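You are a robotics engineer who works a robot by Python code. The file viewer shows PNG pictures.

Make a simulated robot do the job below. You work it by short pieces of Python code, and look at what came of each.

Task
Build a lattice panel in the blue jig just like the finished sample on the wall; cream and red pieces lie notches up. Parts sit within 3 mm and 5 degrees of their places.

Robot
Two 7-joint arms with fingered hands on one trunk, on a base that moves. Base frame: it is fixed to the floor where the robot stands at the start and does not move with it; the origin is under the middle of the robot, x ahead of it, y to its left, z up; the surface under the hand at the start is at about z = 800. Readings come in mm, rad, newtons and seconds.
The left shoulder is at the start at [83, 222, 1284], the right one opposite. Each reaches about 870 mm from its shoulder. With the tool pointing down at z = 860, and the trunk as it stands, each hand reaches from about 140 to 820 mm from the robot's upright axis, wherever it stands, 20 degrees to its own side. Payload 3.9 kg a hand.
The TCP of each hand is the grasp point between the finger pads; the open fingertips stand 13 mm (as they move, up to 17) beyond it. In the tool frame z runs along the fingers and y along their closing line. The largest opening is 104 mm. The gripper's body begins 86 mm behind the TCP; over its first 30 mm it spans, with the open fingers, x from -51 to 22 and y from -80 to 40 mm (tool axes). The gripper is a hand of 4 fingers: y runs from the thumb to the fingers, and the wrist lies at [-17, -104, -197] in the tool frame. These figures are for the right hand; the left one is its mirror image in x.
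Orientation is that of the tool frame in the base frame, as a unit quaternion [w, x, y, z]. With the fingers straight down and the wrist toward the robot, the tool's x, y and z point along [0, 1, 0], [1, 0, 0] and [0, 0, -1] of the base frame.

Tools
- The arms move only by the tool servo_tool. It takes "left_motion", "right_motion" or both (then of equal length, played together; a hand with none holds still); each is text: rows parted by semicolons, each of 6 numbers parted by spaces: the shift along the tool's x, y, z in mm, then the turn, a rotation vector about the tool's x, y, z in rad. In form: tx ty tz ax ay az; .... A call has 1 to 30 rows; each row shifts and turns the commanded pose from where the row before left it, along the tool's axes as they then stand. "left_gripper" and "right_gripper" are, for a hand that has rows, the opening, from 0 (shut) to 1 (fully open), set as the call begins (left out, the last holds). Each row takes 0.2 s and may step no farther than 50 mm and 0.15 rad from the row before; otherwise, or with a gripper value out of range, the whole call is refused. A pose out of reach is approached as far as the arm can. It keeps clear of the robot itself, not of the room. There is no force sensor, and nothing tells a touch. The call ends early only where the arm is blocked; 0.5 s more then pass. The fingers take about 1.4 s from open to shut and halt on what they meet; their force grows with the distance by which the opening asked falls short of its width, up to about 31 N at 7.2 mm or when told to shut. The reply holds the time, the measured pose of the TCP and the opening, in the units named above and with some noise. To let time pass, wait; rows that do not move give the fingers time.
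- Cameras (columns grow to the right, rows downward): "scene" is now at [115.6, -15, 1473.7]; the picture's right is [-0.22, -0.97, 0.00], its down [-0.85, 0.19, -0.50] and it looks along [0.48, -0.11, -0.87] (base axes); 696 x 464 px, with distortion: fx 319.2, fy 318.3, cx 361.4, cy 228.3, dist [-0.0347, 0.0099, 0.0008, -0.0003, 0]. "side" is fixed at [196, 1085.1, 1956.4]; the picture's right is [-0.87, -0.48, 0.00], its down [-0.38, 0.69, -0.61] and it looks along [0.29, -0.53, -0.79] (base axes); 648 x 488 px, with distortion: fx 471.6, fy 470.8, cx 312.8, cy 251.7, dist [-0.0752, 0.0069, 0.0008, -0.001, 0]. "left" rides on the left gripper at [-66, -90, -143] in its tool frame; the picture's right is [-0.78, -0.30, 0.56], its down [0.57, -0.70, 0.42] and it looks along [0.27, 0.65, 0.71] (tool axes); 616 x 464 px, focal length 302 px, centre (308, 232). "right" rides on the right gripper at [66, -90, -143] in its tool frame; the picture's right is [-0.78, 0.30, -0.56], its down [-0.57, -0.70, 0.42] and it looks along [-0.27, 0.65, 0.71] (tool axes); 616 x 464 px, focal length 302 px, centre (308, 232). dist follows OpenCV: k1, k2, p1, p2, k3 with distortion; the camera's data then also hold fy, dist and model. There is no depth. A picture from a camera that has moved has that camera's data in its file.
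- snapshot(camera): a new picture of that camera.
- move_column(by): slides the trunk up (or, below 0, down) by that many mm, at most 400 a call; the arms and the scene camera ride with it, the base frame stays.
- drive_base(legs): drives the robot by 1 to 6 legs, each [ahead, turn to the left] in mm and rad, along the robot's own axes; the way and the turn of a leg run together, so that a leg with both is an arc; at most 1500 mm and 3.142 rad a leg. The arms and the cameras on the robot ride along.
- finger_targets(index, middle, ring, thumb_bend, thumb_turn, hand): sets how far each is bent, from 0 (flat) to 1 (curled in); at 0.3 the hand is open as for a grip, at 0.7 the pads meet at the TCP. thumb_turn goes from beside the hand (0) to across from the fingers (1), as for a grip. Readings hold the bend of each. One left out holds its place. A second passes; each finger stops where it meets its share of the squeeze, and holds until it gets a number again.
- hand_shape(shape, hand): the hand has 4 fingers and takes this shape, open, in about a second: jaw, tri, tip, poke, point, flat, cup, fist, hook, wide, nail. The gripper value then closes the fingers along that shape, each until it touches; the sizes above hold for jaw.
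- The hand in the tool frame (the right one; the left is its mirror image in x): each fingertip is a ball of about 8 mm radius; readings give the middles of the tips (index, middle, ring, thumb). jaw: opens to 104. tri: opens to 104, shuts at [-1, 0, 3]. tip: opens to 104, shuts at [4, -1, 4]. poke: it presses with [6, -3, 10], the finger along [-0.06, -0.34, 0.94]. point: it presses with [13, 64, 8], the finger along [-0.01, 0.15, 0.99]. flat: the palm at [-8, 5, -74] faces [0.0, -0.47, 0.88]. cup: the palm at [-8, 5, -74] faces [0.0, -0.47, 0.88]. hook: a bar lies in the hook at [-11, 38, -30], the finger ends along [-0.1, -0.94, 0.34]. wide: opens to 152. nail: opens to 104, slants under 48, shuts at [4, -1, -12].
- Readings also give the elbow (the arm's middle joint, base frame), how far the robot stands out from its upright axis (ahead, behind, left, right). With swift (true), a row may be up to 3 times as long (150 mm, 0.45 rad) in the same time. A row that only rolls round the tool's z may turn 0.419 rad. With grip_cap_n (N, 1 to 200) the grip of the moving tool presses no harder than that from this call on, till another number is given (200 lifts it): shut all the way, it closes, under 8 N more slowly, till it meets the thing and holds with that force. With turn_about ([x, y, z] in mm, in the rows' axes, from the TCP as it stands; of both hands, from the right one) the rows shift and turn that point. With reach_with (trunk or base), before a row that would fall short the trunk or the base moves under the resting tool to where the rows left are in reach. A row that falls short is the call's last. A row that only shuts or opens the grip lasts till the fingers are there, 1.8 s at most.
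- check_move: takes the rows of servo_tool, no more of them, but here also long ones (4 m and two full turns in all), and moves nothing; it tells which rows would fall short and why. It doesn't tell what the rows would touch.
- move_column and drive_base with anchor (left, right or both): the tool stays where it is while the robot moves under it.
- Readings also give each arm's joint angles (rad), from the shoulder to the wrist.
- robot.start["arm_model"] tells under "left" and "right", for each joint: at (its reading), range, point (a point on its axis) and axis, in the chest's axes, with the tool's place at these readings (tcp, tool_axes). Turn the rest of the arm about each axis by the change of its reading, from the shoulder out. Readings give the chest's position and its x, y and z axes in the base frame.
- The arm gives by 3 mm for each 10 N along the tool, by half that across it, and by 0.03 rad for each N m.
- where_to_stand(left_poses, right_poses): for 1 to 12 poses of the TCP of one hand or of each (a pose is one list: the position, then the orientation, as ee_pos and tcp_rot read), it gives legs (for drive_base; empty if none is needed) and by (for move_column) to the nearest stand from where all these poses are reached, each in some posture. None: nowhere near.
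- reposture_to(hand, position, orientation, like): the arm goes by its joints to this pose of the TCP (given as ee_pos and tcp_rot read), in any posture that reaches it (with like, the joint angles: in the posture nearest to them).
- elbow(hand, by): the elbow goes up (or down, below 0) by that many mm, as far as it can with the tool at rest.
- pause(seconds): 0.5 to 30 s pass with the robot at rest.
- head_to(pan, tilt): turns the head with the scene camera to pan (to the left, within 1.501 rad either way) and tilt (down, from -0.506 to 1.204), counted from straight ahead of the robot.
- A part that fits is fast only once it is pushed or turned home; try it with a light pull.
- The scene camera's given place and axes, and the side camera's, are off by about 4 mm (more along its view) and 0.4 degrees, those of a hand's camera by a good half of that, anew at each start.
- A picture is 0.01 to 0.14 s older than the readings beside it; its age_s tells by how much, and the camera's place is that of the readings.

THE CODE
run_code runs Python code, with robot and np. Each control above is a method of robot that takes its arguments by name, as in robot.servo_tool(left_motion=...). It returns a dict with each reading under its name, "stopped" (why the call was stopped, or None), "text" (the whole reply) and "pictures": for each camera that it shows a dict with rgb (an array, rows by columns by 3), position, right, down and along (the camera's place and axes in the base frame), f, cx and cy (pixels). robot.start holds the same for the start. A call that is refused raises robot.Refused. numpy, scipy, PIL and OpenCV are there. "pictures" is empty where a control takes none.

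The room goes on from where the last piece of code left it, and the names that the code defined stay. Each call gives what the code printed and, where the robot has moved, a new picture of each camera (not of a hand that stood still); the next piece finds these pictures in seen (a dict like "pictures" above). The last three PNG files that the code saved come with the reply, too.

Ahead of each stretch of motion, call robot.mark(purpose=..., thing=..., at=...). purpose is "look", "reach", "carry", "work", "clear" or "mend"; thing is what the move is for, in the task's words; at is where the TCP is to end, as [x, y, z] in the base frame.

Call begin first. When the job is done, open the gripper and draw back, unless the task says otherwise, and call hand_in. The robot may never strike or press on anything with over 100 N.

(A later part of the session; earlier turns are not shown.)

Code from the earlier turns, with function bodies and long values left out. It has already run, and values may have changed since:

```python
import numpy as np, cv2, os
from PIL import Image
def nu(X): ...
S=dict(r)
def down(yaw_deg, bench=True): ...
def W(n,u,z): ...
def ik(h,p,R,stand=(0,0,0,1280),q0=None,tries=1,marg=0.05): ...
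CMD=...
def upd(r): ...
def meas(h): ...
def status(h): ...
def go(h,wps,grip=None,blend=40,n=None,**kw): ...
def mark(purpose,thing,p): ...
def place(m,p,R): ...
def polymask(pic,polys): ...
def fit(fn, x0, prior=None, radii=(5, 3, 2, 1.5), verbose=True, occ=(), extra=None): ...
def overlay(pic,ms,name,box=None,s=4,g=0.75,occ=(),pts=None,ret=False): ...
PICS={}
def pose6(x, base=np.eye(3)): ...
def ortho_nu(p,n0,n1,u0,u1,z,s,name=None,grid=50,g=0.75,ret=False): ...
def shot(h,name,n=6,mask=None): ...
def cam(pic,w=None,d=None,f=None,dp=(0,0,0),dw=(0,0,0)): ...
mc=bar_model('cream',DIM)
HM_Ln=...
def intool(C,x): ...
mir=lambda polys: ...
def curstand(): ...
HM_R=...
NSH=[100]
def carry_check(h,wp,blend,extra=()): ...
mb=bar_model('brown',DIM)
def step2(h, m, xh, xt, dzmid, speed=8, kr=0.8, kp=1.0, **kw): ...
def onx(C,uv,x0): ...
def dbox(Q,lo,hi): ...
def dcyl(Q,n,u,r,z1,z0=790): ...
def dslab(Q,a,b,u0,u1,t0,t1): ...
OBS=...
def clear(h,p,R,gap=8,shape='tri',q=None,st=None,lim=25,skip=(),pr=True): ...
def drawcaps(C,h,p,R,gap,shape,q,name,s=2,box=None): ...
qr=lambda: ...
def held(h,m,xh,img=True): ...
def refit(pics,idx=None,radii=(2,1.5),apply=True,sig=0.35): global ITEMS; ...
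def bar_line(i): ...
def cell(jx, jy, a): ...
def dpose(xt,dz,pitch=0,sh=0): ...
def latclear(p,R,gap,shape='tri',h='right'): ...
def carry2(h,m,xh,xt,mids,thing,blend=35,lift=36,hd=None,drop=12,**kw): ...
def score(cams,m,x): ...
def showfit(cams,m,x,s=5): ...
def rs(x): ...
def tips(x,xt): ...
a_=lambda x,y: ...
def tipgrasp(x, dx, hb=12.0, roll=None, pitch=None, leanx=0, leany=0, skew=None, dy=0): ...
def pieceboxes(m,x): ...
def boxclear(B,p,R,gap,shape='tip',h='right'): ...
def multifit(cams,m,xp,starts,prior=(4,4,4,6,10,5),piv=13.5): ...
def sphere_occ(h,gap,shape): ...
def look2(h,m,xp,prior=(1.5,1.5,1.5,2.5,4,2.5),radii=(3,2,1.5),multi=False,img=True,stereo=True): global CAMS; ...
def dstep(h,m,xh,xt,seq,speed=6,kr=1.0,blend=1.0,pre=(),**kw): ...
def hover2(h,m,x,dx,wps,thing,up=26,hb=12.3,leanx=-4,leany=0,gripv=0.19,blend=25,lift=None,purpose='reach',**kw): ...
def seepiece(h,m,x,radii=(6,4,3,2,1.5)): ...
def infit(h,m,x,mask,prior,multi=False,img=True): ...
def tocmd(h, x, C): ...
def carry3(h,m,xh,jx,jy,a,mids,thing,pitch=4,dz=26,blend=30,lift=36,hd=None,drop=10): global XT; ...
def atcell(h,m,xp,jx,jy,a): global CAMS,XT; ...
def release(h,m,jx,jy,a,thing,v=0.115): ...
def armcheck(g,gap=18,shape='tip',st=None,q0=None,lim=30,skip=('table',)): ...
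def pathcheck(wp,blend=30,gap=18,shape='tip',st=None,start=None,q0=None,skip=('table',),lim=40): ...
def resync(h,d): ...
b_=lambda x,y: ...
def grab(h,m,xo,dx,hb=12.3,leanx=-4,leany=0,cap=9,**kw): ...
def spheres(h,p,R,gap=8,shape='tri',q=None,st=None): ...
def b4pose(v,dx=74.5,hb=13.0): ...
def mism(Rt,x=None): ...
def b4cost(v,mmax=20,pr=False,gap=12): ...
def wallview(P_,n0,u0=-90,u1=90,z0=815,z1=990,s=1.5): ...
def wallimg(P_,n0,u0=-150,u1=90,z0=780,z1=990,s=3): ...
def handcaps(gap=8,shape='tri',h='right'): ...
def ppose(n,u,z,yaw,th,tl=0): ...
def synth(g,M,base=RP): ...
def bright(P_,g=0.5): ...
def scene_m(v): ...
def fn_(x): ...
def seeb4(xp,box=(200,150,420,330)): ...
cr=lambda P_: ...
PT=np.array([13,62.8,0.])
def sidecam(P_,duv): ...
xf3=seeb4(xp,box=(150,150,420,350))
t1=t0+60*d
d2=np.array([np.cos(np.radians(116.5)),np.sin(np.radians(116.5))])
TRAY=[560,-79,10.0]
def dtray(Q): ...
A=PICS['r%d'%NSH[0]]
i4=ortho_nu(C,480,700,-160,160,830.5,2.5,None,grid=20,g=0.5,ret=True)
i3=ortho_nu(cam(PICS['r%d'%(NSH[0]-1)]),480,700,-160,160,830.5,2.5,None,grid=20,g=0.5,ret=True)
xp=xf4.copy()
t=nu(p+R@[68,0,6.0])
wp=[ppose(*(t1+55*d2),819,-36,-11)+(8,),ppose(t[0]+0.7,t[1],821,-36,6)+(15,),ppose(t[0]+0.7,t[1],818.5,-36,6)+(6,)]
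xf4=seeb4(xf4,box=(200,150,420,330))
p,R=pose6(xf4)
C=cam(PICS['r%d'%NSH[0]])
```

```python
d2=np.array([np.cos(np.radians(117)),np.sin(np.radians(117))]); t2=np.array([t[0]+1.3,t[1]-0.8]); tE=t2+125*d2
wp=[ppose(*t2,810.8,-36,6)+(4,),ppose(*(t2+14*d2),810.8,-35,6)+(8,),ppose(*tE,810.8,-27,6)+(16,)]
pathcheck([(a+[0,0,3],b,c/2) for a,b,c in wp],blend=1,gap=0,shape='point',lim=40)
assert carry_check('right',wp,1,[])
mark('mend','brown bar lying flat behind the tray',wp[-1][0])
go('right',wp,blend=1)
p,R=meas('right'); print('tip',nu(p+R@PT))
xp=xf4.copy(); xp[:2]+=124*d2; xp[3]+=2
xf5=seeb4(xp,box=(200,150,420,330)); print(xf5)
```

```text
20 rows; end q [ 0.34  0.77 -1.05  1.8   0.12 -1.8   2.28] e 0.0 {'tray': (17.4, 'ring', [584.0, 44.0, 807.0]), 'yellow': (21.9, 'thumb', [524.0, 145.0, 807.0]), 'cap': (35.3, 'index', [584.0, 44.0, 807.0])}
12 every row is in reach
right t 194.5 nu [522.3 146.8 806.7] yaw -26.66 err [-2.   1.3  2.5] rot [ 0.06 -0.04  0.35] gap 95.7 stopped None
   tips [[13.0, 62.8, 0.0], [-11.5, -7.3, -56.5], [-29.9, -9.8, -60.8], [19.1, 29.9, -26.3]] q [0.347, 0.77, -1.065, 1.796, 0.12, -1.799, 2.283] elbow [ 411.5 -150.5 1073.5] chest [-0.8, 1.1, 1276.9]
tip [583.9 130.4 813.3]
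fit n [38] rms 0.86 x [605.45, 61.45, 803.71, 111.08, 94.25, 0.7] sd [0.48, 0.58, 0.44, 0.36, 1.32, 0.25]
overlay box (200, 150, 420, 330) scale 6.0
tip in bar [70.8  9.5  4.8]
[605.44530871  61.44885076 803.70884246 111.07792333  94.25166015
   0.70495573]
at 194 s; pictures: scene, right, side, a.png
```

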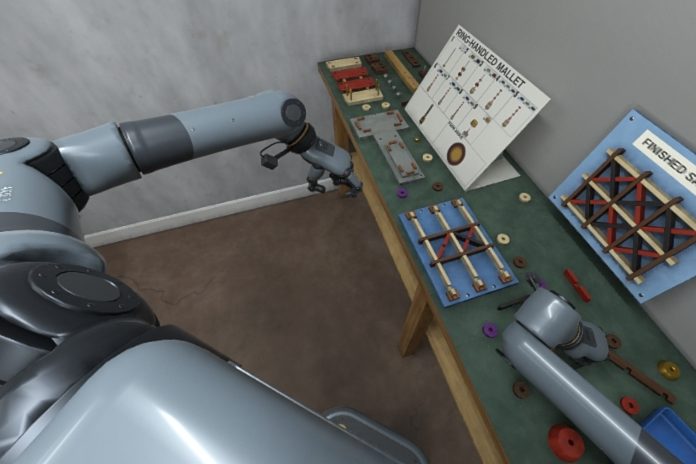

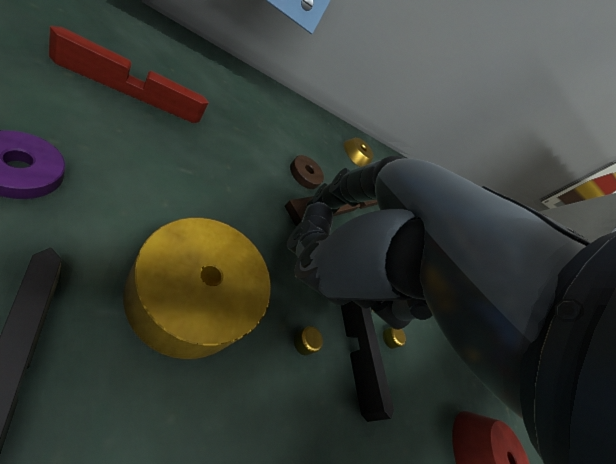

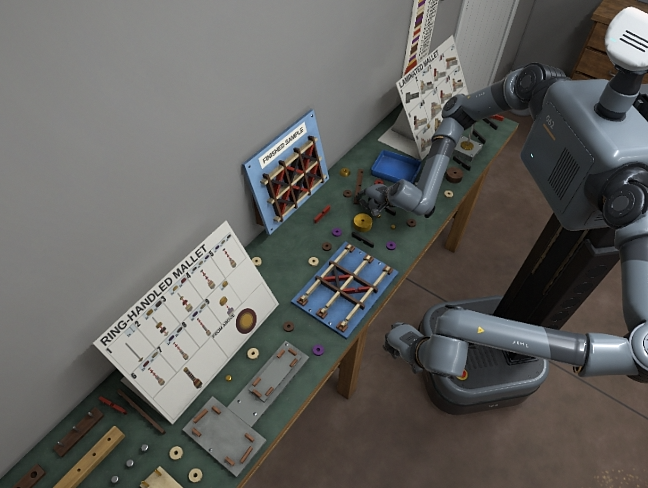

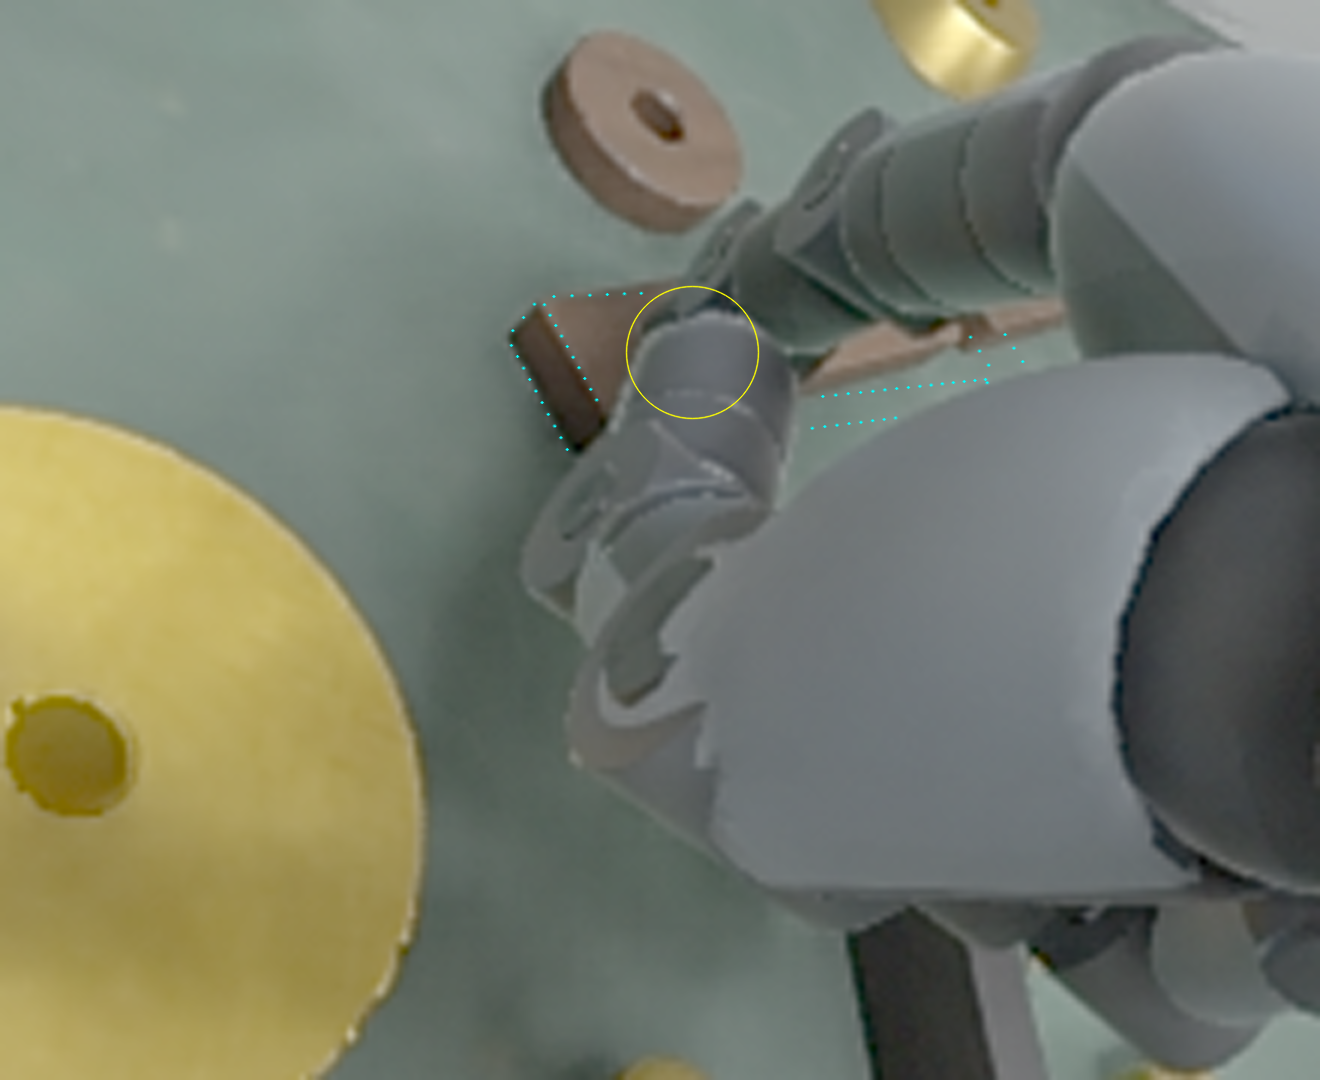

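```python
xp=xf5.copy(); xp[0]=612; xp[1]=65; xp[3]=118; xp[2]=804.3; xp[4]=90; xp[5]=0
xf5=seeb4(xp,box=(200,150,420,330)); print(xf5)
import linecache
hits=[]
for i in range(1,185):
    s=''.join(linecache.getlines('code%d'%i))
    if 'nail' in s: hits.append(i)
print(hits)
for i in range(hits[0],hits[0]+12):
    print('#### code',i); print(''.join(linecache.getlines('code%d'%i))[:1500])
```

```text
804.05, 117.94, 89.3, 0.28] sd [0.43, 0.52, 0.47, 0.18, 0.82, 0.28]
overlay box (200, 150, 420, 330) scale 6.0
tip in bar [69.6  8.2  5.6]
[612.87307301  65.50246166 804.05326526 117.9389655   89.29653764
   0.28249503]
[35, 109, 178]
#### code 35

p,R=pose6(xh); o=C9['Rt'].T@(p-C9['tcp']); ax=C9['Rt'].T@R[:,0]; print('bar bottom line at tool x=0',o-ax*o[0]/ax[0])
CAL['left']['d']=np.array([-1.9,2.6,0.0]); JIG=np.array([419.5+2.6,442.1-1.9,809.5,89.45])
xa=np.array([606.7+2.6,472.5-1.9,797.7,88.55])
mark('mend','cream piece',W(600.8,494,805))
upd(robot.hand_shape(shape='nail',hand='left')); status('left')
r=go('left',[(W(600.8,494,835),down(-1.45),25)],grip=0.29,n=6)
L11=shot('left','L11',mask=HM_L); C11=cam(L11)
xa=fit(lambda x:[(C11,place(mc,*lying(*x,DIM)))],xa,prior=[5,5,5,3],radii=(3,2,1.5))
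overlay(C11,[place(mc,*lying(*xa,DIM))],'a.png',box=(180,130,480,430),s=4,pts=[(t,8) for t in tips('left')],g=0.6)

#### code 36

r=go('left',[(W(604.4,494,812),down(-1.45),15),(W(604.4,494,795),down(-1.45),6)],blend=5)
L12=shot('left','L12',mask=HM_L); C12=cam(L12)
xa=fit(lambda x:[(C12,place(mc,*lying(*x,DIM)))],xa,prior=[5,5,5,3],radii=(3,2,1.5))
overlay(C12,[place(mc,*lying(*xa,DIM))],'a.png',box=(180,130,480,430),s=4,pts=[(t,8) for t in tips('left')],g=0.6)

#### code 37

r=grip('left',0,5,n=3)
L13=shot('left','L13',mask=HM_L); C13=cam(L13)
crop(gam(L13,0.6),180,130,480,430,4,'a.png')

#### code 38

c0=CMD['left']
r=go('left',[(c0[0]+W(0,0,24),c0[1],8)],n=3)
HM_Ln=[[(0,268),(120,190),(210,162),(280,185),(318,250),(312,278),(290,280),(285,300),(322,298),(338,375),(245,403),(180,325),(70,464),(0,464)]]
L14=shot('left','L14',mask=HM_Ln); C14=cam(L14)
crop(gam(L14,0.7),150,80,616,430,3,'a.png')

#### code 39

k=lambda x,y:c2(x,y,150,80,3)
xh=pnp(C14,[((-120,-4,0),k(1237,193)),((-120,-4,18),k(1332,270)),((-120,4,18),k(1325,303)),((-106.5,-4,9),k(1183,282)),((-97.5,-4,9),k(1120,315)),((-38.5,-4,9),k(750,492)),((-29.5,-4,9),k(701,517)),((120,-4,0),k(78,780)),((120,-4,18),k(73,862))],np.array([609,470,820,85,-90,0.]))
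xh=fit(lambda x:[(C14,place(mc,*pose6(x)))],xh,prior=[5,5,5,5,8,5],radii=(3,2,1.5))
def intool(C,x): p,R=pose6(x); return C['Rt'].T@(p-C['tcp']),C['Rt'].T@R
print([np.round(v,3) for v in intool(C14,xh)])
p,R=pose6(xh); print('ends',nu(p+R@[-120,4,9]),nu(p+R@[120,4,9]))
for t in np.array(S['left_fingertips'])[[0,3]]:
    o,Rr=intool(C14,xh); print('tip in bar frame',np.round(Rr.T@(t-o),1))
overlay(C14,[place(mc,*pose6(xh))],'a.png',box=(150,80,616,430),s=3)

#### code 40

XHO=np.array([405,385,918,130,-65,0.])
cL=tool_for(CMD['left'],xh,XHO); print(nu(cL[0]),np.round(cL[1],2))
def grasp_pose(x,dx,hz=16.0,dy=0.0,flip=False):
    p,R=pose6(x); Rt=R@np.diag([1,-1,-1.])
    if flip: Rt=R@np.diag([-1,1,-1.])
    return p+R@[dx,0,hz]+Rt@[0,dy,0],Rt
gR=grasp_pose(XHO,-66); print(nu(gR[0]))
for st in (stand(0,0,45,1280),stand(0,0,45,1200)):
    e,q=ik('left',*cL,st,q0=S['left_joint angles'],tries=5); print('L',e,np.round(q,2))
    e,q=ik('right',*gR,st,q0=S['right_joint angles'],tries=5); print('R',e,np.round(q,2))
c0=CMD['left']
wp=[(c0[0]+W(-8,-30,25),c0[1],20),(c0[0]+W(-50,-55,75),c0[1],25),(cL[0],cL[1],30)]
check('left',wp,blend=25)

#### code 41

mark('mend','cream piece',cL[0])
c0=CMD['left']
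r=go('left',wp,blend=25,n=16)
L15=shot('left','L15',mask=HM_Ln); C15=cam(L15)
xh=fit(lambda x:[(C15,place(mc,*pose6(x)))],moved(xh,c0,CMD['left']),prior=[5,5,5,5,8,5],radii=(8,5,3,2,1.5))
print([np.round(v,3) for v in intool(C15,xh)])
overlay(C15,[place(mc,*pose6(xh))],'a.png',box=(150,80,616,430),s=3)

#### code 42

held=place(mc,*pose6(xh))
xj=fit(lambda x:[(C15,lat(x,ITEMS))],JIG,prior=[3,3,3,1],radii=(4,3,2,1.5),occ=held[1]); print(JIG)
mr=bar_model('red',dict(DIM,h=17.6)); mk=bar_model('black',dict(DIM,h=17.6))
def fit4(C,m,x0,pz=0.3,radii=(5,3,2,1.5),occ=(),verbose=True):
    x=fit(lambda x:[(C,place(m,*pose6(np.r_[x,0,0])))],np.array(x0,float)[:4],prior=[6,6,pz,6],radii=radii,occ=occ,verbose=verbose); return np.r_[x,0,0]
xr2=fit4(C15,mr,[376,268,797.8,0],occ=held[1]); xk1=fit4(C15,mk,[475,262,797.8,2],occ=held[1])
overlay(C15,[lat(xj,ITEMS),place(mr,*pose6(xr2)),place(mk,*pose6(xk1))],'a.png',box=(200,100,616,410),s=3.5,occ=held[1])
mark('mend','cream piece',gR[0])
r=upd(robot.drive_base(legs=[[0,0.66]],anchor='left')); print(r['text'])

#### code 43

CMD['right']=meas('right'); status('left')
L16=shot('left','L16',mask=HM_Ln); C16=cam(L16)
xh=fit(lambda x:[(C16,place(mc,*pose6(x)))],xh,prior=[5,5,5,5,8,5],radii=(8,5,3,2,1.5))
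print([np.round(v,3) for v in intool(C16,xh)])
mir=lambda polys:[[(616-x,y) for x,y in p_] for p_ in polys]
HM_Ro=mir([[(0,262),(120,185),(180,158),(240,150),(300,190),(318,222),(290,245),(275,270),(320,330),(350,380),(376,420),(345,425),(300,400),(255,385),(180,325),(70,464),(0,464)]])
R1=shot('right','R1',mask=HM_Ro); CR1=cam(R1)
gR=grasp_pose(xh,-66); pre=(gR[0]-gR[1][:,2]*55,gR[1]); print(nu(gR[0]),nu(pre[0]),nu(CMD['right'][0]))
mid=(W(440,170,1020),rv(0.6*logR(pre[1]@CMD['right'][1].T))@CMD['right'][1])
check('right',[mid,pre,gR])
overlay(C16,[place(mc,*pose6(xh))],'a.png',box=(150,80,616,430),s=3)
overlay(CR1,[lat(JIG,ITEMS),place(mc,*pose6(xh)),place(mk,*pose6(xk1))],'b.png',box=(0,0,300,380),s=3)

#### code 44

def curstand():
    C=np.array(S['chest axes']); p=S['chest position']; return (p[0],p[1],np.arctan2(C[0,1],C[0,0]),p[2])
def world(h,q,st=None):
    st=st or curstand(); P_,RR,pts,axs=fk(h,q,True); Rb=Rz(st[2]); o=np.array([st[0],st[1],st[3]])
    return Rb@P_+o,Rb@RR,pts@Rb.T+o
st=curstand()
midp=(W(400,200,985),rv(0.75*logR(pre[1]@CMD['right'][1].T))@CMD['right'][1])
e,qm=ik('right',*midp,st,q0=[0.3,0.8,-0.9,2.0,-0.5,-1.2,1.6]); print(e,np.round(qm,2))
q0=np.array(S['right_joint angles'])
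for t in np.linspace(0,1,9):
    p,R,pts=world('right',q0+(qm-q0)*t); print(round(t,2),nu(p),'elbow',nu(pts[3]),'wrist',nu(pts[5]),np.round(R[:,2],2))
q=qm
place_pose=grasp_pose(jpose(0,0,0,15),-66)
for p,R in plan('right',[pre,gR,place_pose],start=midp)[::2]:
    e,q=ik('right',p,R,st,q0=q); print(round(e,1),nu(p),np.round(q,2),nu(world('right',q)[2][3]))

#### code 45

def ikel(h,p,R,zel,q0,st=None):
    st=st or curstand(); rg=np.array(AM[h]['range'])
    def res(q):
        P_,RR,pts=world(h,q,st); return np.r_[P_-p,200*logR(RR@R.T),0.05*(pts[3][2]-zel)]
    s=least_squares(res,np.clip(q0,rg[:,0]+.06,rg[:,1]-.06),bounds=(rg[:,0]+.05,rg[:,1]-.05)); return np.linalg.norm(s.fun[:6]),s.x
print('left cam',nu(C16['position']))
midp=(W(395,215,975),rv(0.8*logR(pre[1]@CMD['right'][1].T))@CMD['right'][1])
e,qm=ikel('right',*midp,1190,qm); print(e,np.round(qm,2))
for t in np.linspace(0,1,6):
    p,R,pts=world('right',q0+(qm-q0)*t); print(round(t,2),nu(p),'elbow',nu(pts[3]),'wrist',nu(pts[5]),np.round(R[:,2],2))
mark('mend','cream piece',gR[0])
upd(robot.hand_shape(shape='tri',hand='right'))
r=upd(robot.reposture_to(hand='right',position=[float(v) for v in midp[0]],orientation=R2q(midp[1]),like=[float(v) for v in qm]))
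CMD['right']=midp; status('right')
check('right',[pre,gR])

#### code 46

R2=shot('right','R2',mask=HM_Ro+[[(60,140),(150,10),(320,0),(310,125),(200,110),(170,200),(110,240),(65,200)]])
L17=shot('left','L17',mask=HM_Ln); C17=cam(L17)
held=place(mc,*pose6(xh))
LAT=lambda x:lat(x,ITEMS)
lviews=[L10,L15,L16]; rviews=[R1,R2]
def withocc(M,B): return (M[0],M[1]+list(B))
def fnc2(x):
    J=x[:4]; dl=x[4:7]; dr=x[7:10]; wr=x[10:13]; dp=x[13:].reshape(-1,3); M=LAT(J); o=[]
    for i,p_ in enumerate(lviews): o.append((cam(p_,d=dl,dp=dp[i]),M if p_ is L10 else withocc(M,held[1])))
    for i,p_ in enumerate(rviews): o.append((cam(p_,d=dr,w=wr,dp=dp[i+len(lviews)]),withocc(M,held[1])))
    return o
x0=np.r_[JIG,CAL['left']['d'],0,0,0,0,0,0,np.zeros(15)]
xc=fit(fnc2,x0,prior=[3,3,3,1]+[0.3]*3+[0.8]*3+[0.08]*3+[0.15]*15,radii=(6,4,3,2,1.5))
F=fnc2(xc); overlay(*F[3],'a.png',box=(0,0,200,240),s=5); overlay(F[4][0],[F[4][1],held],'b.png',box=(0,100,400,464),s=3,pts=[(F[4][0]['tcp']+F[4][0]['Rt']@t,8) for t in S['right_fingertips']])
at 194 s; pictures: a.png
```

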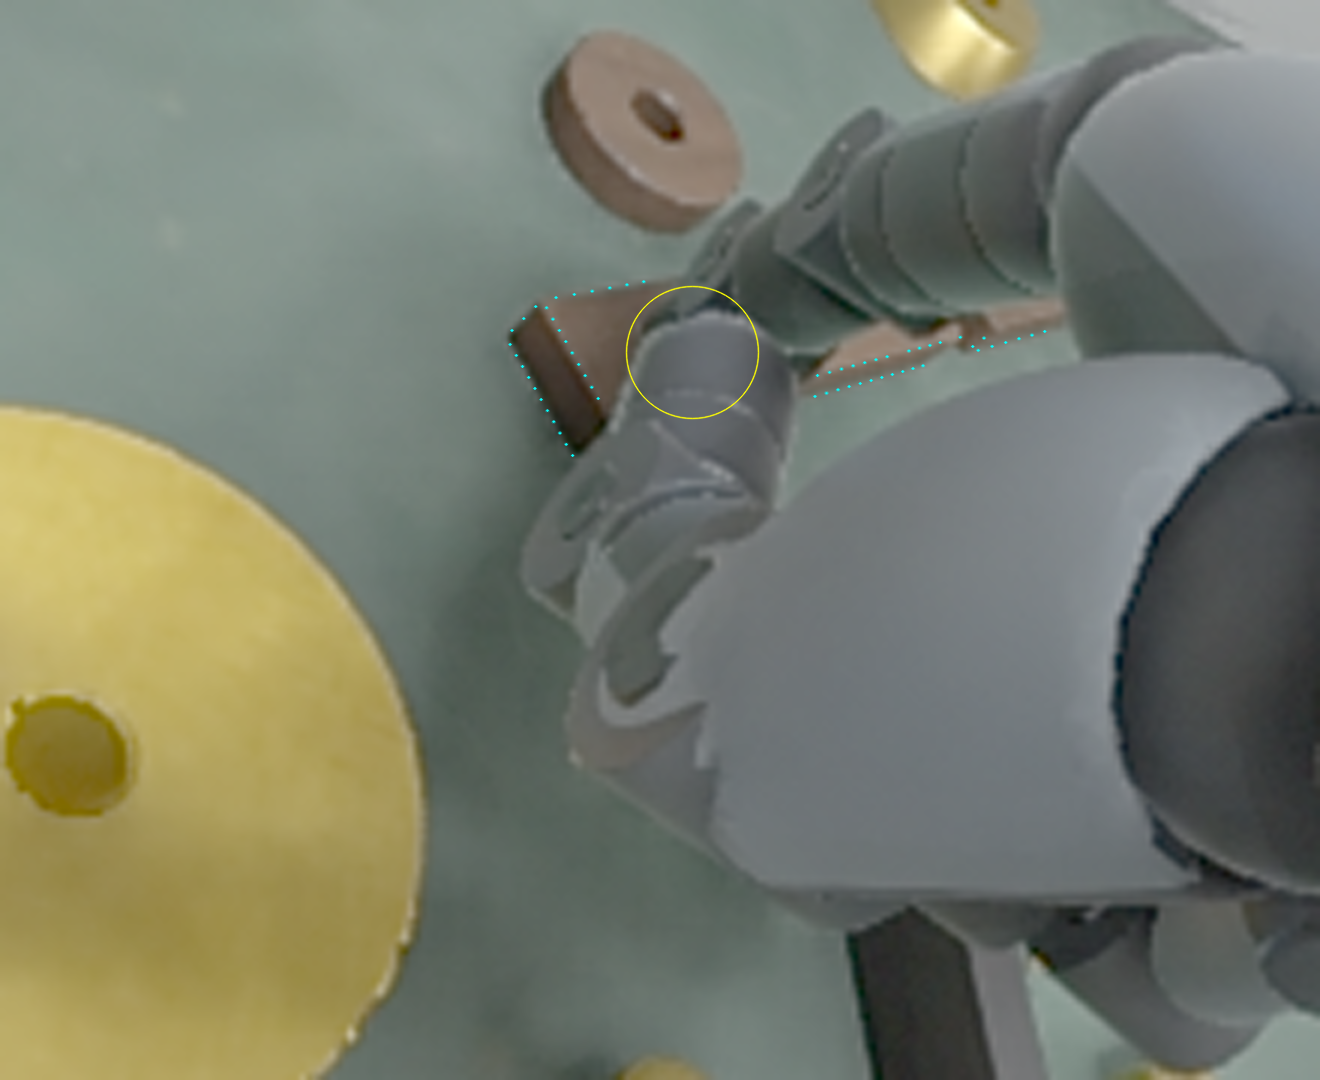

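```python
for nm in ('L12','L13','L14','L15'):
    s=PICS[nm]['S']; print(nm,s['clock'],nu(s['left_ee_pos']),'cmd',nu(PICS[nm]['cmd'][0]),s['left_finger_gap'],s['left_fingertips'][0],s['left_fingertips'][3])
C15=cam(PICS['L15']); xx=fit(lambda x:[(C15,place(mc,*pose6(x)))],np.array([405+1,385+1,918+2,130,-65,0.]),prior=[5,5,5,5,8,5],radii=(8,5,3,2,1.5))
o,Rr=intool(C15,xx); print(np.round(o,1),'\n',np.round(Rr,3))
for t in np.array(PICS['L15']['S']['left_fingertips'])[[0,3]]: print('tip in bar',np.round(Rr.T@(t-o),1))
overlay(C15,[place(mc,*pose6(xx))],'a.png',box=(150,80,616,430),s=3)
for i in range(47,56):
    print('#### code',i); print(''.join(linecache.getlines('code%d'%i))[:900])
```

```text
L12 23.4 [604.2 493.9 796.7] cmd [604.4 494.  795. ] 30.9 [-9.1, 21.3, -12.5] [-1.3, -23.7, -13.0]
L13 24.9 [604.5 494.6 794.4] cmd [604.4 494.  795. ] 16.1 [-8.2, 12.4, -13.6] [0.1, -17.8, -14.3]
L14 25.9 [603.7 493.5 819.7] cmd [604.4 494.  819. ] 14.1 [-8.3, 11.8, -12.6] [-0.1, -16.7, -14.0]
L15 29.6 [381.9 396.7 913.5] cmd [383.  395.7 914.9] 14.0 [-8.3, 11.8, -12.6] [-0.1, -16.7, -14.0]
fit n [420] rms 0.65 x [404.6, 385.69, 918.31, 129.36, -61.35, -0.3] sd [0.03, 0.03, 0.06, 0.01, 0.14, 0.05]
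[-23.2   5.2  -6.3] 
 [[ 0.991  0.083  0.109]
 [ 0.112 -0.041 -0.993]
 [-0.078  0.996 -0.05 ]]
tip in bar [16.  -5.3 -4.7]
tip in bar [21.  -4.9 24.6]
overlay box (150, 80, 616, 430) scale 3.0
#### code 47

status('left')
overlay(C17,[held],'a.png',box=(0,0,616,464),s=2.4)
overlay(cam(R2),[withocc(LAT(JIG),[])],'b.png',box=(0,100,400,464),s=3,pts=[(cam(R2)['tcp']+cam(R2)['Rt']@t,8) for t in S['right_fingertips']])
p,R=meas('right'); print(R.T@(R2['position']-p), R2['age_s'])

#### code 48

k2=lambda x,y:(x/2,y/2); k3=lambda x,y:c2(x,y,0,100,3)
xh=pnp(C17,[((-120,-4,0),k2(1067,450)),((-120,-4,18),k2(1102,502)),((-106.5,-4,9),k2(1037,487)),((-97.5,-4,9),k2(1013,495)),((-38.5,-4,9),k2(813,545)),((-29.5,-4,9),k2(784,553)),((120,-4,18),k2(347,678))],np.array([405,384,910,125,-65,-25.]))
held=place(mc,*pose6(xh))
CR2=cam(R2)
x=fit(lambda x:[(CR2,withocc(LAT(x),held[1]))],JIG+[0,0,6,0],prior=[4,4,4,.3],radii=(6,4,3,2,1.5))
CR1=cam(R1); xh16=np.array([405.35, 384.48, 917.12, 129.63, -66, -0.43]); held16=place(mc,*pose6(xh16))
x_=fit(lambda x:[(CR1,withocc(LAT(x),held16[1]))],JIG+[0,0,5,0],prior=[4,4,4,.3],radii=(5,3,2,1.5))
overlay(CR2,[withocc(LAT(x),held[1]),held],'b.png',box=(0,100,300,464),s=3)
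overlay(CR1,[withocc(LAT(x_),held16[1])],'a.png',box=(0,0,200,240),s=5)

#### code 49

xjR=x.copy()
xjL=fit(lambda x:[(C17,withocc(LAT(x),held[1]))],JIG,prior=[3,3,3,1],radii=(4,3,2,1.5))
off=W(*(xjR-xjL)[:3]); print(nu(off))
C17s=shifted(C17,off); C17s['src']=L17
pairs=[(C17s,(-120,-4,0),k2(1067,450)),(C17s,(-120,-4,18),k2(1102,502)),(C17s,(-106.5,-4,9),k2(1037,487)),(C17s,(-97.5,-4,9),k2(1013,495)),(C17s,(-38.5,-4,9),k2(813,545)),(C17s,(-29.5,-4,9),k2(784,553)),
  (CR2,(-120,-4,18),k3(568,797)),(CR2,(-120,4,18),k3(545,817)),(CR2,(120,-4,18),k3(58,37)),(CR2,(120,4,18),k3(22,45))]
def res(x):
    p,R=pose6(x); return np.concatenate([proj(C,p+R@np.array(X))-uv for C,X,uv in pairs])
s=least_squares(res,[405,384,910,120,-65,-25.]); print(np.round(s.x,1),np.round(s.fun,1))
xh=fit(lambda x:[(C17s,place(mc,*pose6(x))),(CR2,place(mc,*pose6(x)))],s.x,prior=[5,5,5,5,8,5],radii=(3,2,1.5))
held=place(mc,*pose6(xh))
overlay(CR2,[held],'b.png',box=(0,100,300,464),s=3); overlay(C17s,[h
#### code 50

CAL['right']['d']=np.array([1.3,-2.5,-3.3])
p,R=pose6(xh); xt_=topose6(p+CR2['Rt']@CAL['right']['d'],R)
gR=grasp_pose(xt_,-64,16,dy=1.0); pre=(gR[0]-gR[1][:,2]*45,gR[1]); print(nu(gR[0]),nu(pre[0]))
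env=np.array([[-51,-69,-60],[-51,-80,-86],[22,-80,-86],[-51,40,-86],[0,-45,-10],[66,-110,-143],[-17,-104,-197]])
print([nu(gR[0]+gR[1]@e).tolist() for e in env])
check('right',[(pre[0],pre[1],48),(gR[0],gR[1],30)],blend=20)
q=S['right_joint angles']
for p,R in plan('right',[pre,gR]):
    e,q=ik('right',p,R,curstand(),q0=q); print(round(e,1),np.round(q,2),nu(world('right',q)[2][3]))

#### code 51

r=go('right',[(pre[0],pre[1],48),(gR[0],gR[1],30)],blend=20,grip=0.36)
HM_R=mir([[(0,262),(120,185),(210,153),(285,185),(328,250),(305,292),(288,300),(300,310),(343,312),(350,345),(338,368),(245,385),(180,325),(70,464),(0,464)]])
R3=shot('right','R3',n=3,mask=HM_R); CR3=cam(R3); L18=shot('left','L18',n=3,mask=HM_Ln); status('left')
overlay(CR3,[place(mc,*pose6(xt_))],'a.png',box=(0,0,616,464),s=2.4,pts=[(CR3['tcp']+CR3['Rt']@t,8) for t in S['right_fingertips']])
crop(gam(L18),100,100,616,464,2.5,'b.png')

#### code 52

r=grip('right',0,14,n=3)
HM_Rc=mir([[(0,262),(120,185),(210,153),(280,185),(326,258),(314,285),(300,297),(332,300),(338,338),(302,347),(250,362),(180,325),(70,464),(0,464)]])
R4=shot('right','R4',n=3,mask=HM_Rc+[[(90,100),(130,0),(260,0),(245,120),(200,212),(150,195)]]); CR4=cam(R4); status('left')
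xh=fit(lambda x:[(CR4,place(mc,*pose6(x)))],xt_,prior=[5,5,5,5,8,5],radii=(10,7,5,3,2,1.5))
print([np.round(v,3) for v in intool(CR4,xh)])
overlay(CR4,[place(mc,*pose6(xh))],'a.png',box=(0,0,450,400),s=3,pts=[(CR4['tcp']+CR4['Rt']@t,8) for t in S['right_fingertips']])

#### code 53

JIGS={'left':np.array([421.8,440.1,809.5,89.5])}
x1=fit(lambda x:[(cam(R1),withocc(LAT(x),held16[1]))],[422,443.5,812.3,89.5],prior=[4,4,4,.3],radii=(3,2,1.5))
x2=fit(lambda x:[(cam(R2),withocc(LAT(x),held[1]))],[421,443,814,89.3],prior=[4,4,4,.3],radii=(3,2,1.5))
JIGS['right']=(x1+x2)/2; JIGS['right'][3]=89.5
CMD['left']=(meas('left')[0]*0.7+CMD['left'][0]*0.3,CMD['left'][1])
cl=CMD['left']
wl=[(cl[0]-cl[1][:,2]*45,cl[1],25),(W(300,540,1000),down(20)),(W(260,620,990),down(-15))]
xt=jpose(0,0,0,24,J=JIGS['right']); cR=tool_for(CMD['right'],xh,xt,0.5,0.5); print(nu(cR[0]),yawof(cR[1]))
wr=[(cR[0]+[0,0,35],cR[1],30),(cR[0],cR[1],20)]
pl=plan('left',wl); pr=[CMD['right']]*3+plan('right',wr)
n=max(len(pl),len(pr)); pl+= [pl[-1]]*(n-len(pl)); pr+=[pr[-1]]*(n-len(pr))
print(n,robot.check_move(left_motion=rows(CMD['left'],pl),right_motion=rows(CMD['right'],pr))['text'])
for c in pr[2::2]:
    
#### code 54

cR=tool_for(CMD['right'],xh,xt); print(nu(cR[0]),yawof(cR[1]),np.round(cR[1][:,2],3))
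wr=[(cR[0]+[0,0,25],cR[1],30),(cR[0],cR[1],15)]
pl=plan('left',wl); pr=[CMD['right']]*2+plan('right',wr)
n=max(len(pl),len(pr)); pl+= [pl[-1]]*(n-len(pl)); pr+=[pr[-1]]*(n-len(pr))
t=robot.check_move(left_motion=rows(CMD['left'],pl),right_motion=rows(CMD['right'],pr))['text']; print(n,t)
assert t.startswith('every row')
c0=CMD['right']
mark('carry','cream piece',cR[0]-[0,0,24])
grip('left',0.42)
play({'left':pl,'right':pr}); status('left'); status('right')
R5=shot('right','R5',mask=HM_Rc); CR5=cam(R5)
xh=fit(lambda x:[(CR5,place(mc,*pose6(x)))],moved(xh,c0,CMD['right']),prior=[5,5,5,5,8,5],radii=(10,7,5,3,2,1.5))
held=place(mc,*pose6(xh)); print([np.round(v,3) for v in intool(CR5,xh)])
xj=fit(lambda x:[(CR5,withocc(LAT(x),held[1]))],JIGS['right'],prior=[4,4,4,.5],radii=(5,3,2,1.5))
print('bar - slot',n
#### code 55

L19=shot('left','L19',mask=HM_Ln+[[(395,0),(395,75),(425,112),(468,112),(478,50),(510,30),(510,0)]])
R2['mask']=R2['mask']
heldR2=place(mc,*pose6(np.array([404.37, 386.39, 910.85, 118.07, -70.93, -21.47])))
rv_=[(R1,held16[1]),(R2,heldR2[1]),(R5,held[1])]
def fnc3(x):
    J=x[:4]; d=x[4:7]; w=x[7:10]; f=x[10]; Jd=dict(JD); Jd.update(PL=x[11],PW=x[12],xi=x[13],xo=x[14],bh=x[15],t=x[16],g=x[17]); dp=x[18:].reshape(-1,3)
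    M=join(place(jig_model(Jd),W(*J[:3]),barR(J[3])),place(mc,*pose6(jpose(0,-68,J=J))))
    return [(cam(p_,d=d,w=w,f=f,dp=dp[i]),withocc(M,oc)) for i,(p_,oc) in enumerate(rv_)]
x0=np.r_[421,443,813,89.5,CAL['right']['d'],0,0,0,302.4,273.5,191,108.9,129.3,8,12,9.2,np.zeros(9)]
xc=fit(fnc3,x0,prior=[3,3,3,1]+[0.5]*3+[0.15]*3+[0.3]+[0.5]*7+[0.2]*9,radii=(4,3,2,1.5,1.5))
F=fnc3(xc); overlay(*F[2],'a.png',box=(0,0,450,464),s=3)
at 194 s; pictures: a.png
```

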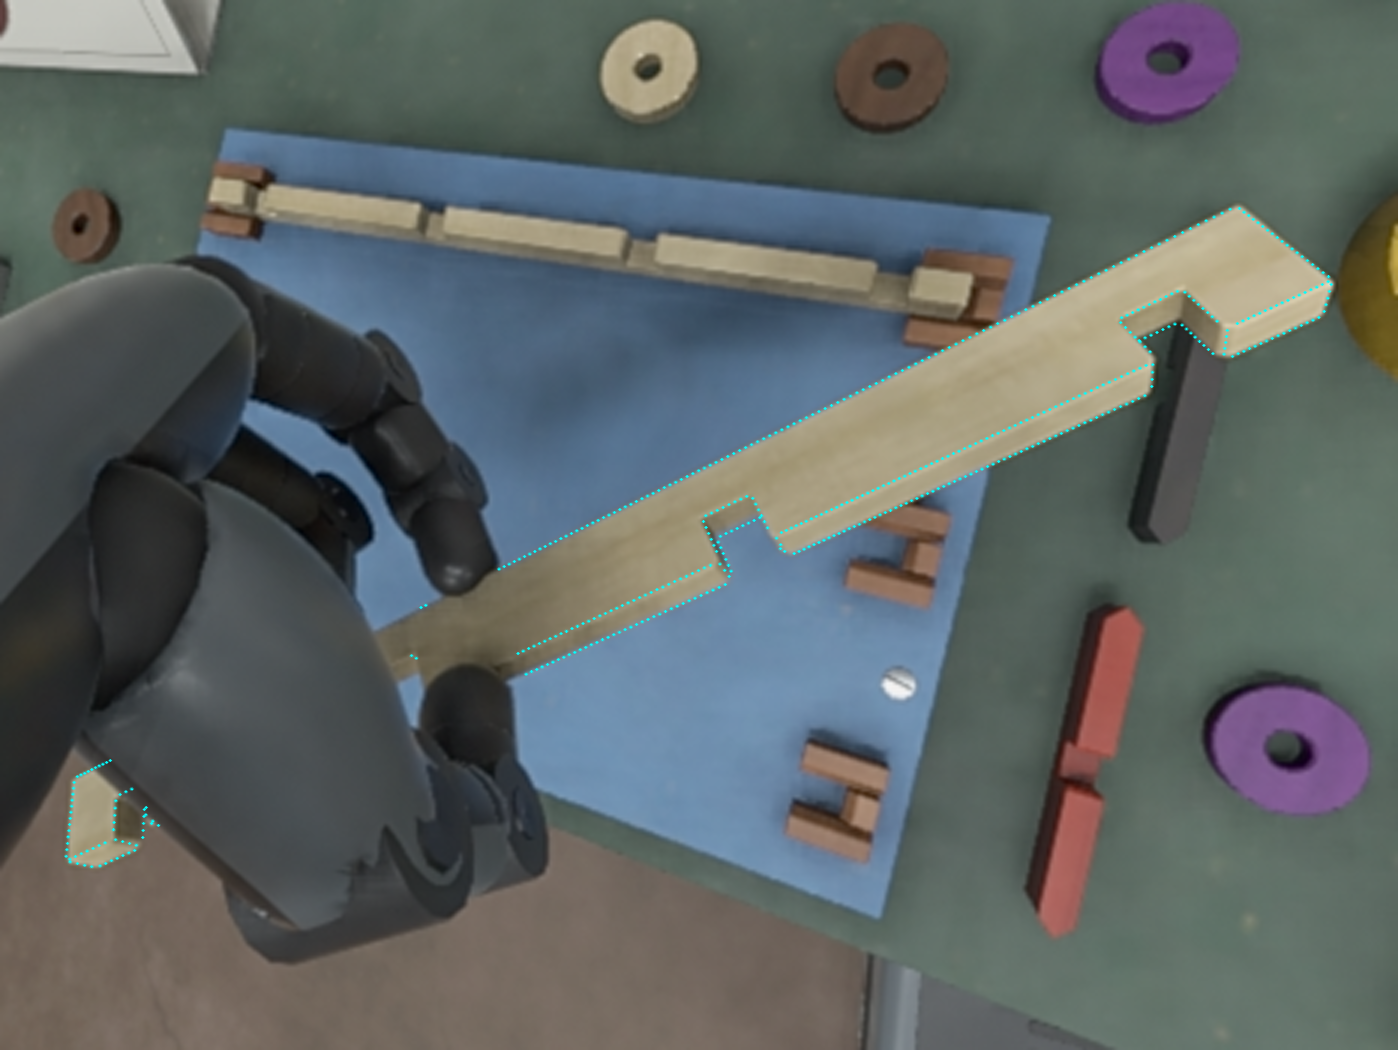

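```python
def nailpose(x,z,dx=-11.5,skew=8):
    p,R=pose6(x); c=p+R@[dx,0,9]; Rt=down(x[3]-90-skew); t=c-Rt@[4.2,-1.8,0]; t[2]=z; return t,Rt
xf5[2]=804.3; xf5[4]=90; xf5[5]=0
c0=CMD['right']; g=nailpose(xf5,795); hv=nailpose(xf5,856)
wp=[(c0[0]+[0,0,38],c0[1],20),(hv[0],hv[1],40)]
pathcheck(wp,blend=20,gap=0,shape='point',lim=40)
e,q=ik('right',*g,curstand(),q0=qr()); clear('right',*g,30,'tip',q,lim=40); print(nu(g[0]),np.round(q,2))
assert carry_check('right',wp,20,[g])
mark('mend','brown bar lying flat',g[0])
go('right',wp,blend=20)
upd(robot.hand_shape(shape='nail',hand='right')); status('right')
go('right',[nailpose(xf5,826)+(8,)],grip=0.29)
HM_Rn=mir(HM_Ln)
NSH[0]+=1; A=bright(shot('right','r%d'%NSH[0],n=6)); A['mask']=None
polymask(A,HM_R); C=cam(A)
xf6=fit(lambda x:[(C,place(mb,*pose6(x)))],xf5,prior=[4,4,0.5,3,1,0.3],radii=(6,4,3,2,1.5))
overlay(C,[place(mb,*pose6(xf6))],'a.png',box=(100,130,480,430),s=4,g=0.55,pts=[(C['tcp']+C['Rt']@t,8) for t in S['right_fingertips']])
```

```text
9 rows; end q [ 0.17  1.49 -0.94  1.99  0.25 -0.8   1.69] e 0.0 {'yellow': (26.4, 'thumb', [524.0, 145.0, 814.0])}
    {'table': (-17.6, 'index'), 'tray': (21.9, 'ring'), 'cap': (22.4, 'ring')}
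[629.3  56.2 795. ] [ 0.23  1.35 -1.09  1.81  0.12 -0.74  1.78]
10 every row is in reach
right t 196.7 nu [628.   54.7 856.4] yaw 20.26 err [-1.4 -1.5  0.4] rot [0.07 0.09 0.32] gap 95.7 stopped None
   tips [[13.0, 62.8, 0.0], [-11.5, -7.3, -56.5], [-29.9, -9.8, -60.8], [19.1, 29.9, -26.3]] q [0.164, 1.492, -0.941, 1.995, 0.25, -0.794, 1.695] elbow [ 436.9 -277.4 1234. ] chest [-0.4, 0.9, 1276.7]
right t 197.6 nu [627.8  55.  856.5] yaw 20.10 err [-1.5 -1.2  0.5] rot [ 0.25 -0.05  0.16] gap 91.6 stopped None
   tips [[12.5, 58.4, 2.9], [-11.7, -3.7, -46.8], [-30.2, -7.8, -53.9], [2.2, -54.6, 2.6]] q [0.164, 1.492, -0.939, 1.995, 0.25, -0.796, 1.698] elbow [ 438.5 -279.1 1236. ] chest [-0.5, 1.0, 1276.7]
right t 199.3 nu [628.6  55.7 827.4] yaw 20.10 err [-0.8 -0.5  1.4] rot [0.23 0.11 0.16] gap 34.9 stopped None
   tips [[8.9, 22.8, -11.9], [-11.3, -2.9, -45.2], [-30.2, -7.8, -53.9], [1.1, -26.0, -13.2]] q [0.154, 1.403, -0.956, 1.909, 0.187, -0.778, 1.698] elbow [ 435.7 -276.5 1211.8] chest [-0.6, 1.0, 1276.7]
fit n [252] rms 0.73 x [612.83, 66.59, 803.31, 117.8, 88.18, 0.28] sd [0.1, 0.06, 0.22, 0.12, 0.26, 0.24]
overlay box (100, 130, 480, 430) scale 3.5
at 199 s; pictures: scene, right, side, a.png
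```

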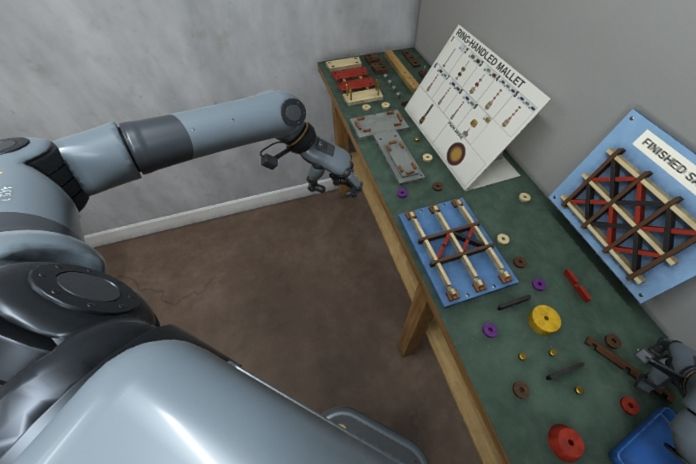

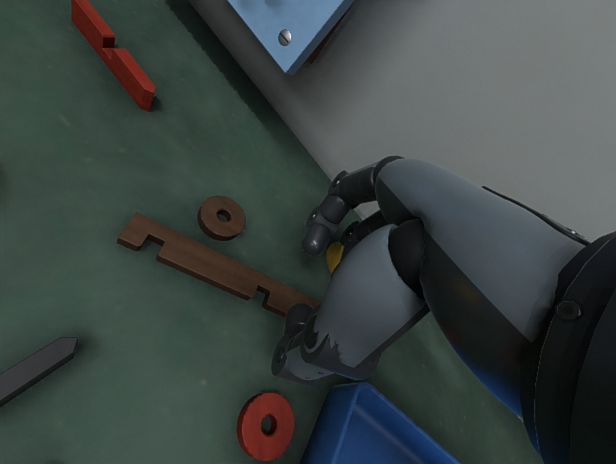

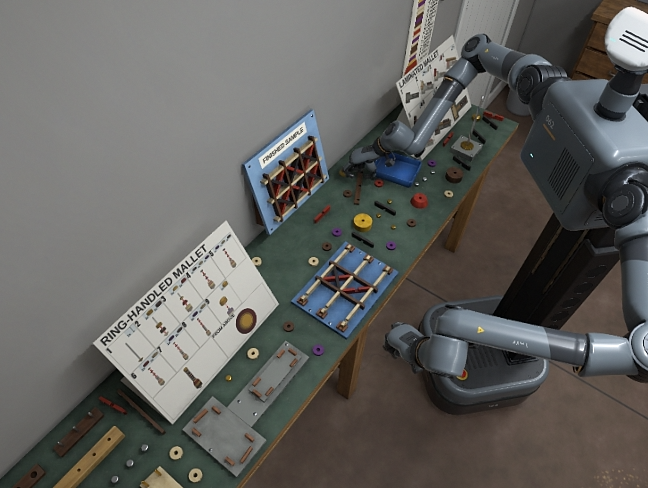

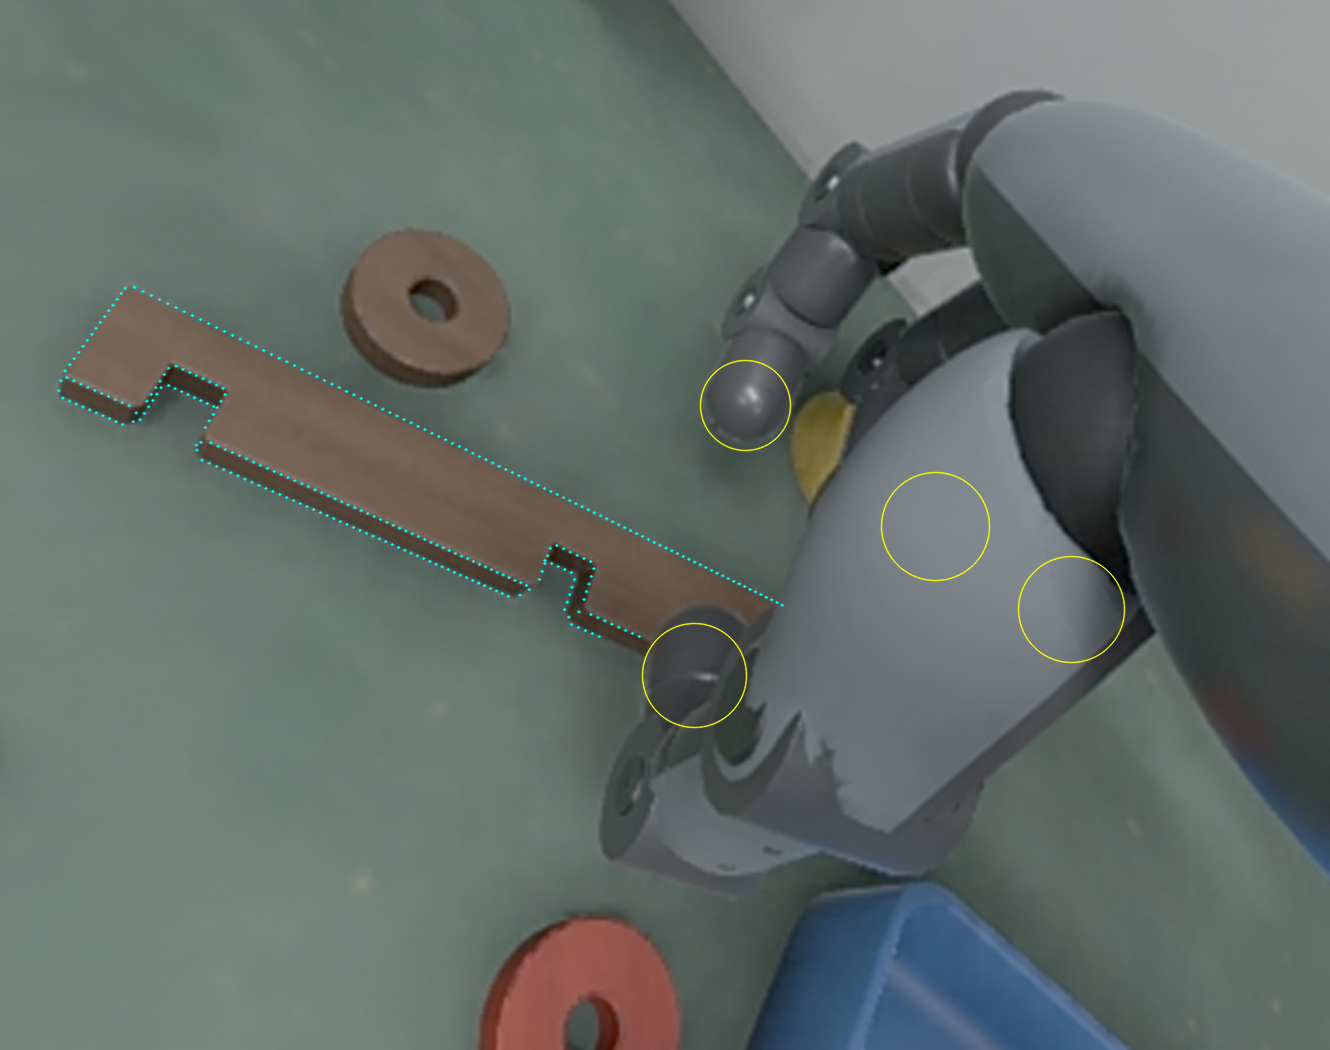

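```python
xf6[2]=804.0; xf6[4]=90; xf6[5]=0
g=nailpose(xf6,794.8); g=(g[0]+W(0.8,0.5,0),g[1])
go('right',[(g[0]+[0,0,12],g[1],14),(g[0],g[1],6)],blend=3)
def shotR(mask):
    NSH[0]+=1; A=bright(shot('right','r%d'%NSH[0],n=6)); polymask(A,mask); return cam(A)
C=shotR(HM_R)
xf7=fit(lambda x:[(C,place(mb,*pose6(x)))],xf6,prior=[4,4,1.0,3,1,0.3],radii=(4,3,2,1.5))
o,Rr=intool(C,xf7); tb=[Rr.T@(np.array(S['right_fingertips'][i])-o) for i in (0,3)]; print('tips in bar',np.round(tb,1))
overlay(C,[place(mb,*pose6(xf7))],'a.png',box=(100,130,480,430),s=4,g=0.55,pts=[(C['tcp']+C['Rt']@t,8) for t in S['right_fingertips']])
```

```text
right t 200.5 nu [629.1  58.3 796.1] yaw 20.10 err [-1.   0.5  1.3] rot [0.16 0.02 0.3 ] gap 30.0 stopped None
   tips [[9.0, 21.2, -10.9], [-11.0, -4.3, -44.9], [-30.2, -7.8, -53.9], [0.8, -23.7, -13.3]] q [0.148, 1.311, -0.972, 1.81, 0.129, -0.754, 1.698] elbow [ 430.1 -267.3 1184.2] chest [-0.5, 1.0, 1276.8]
fit n [259] rms 0.74 x [612.45, 67.33, 803.26, 117.82, 88.0, 0.49] sd [0.1, 0.05, 0.18, 0.12, 0.23, 0.22]
tips in bar [[ -9.9   2.1  33.1]
 [-12.1   6.  -12.3]]
overlay box (100, 130, 480, 430) scale 3.5
at 201 s; pictures: scene, right, side, a.png
```

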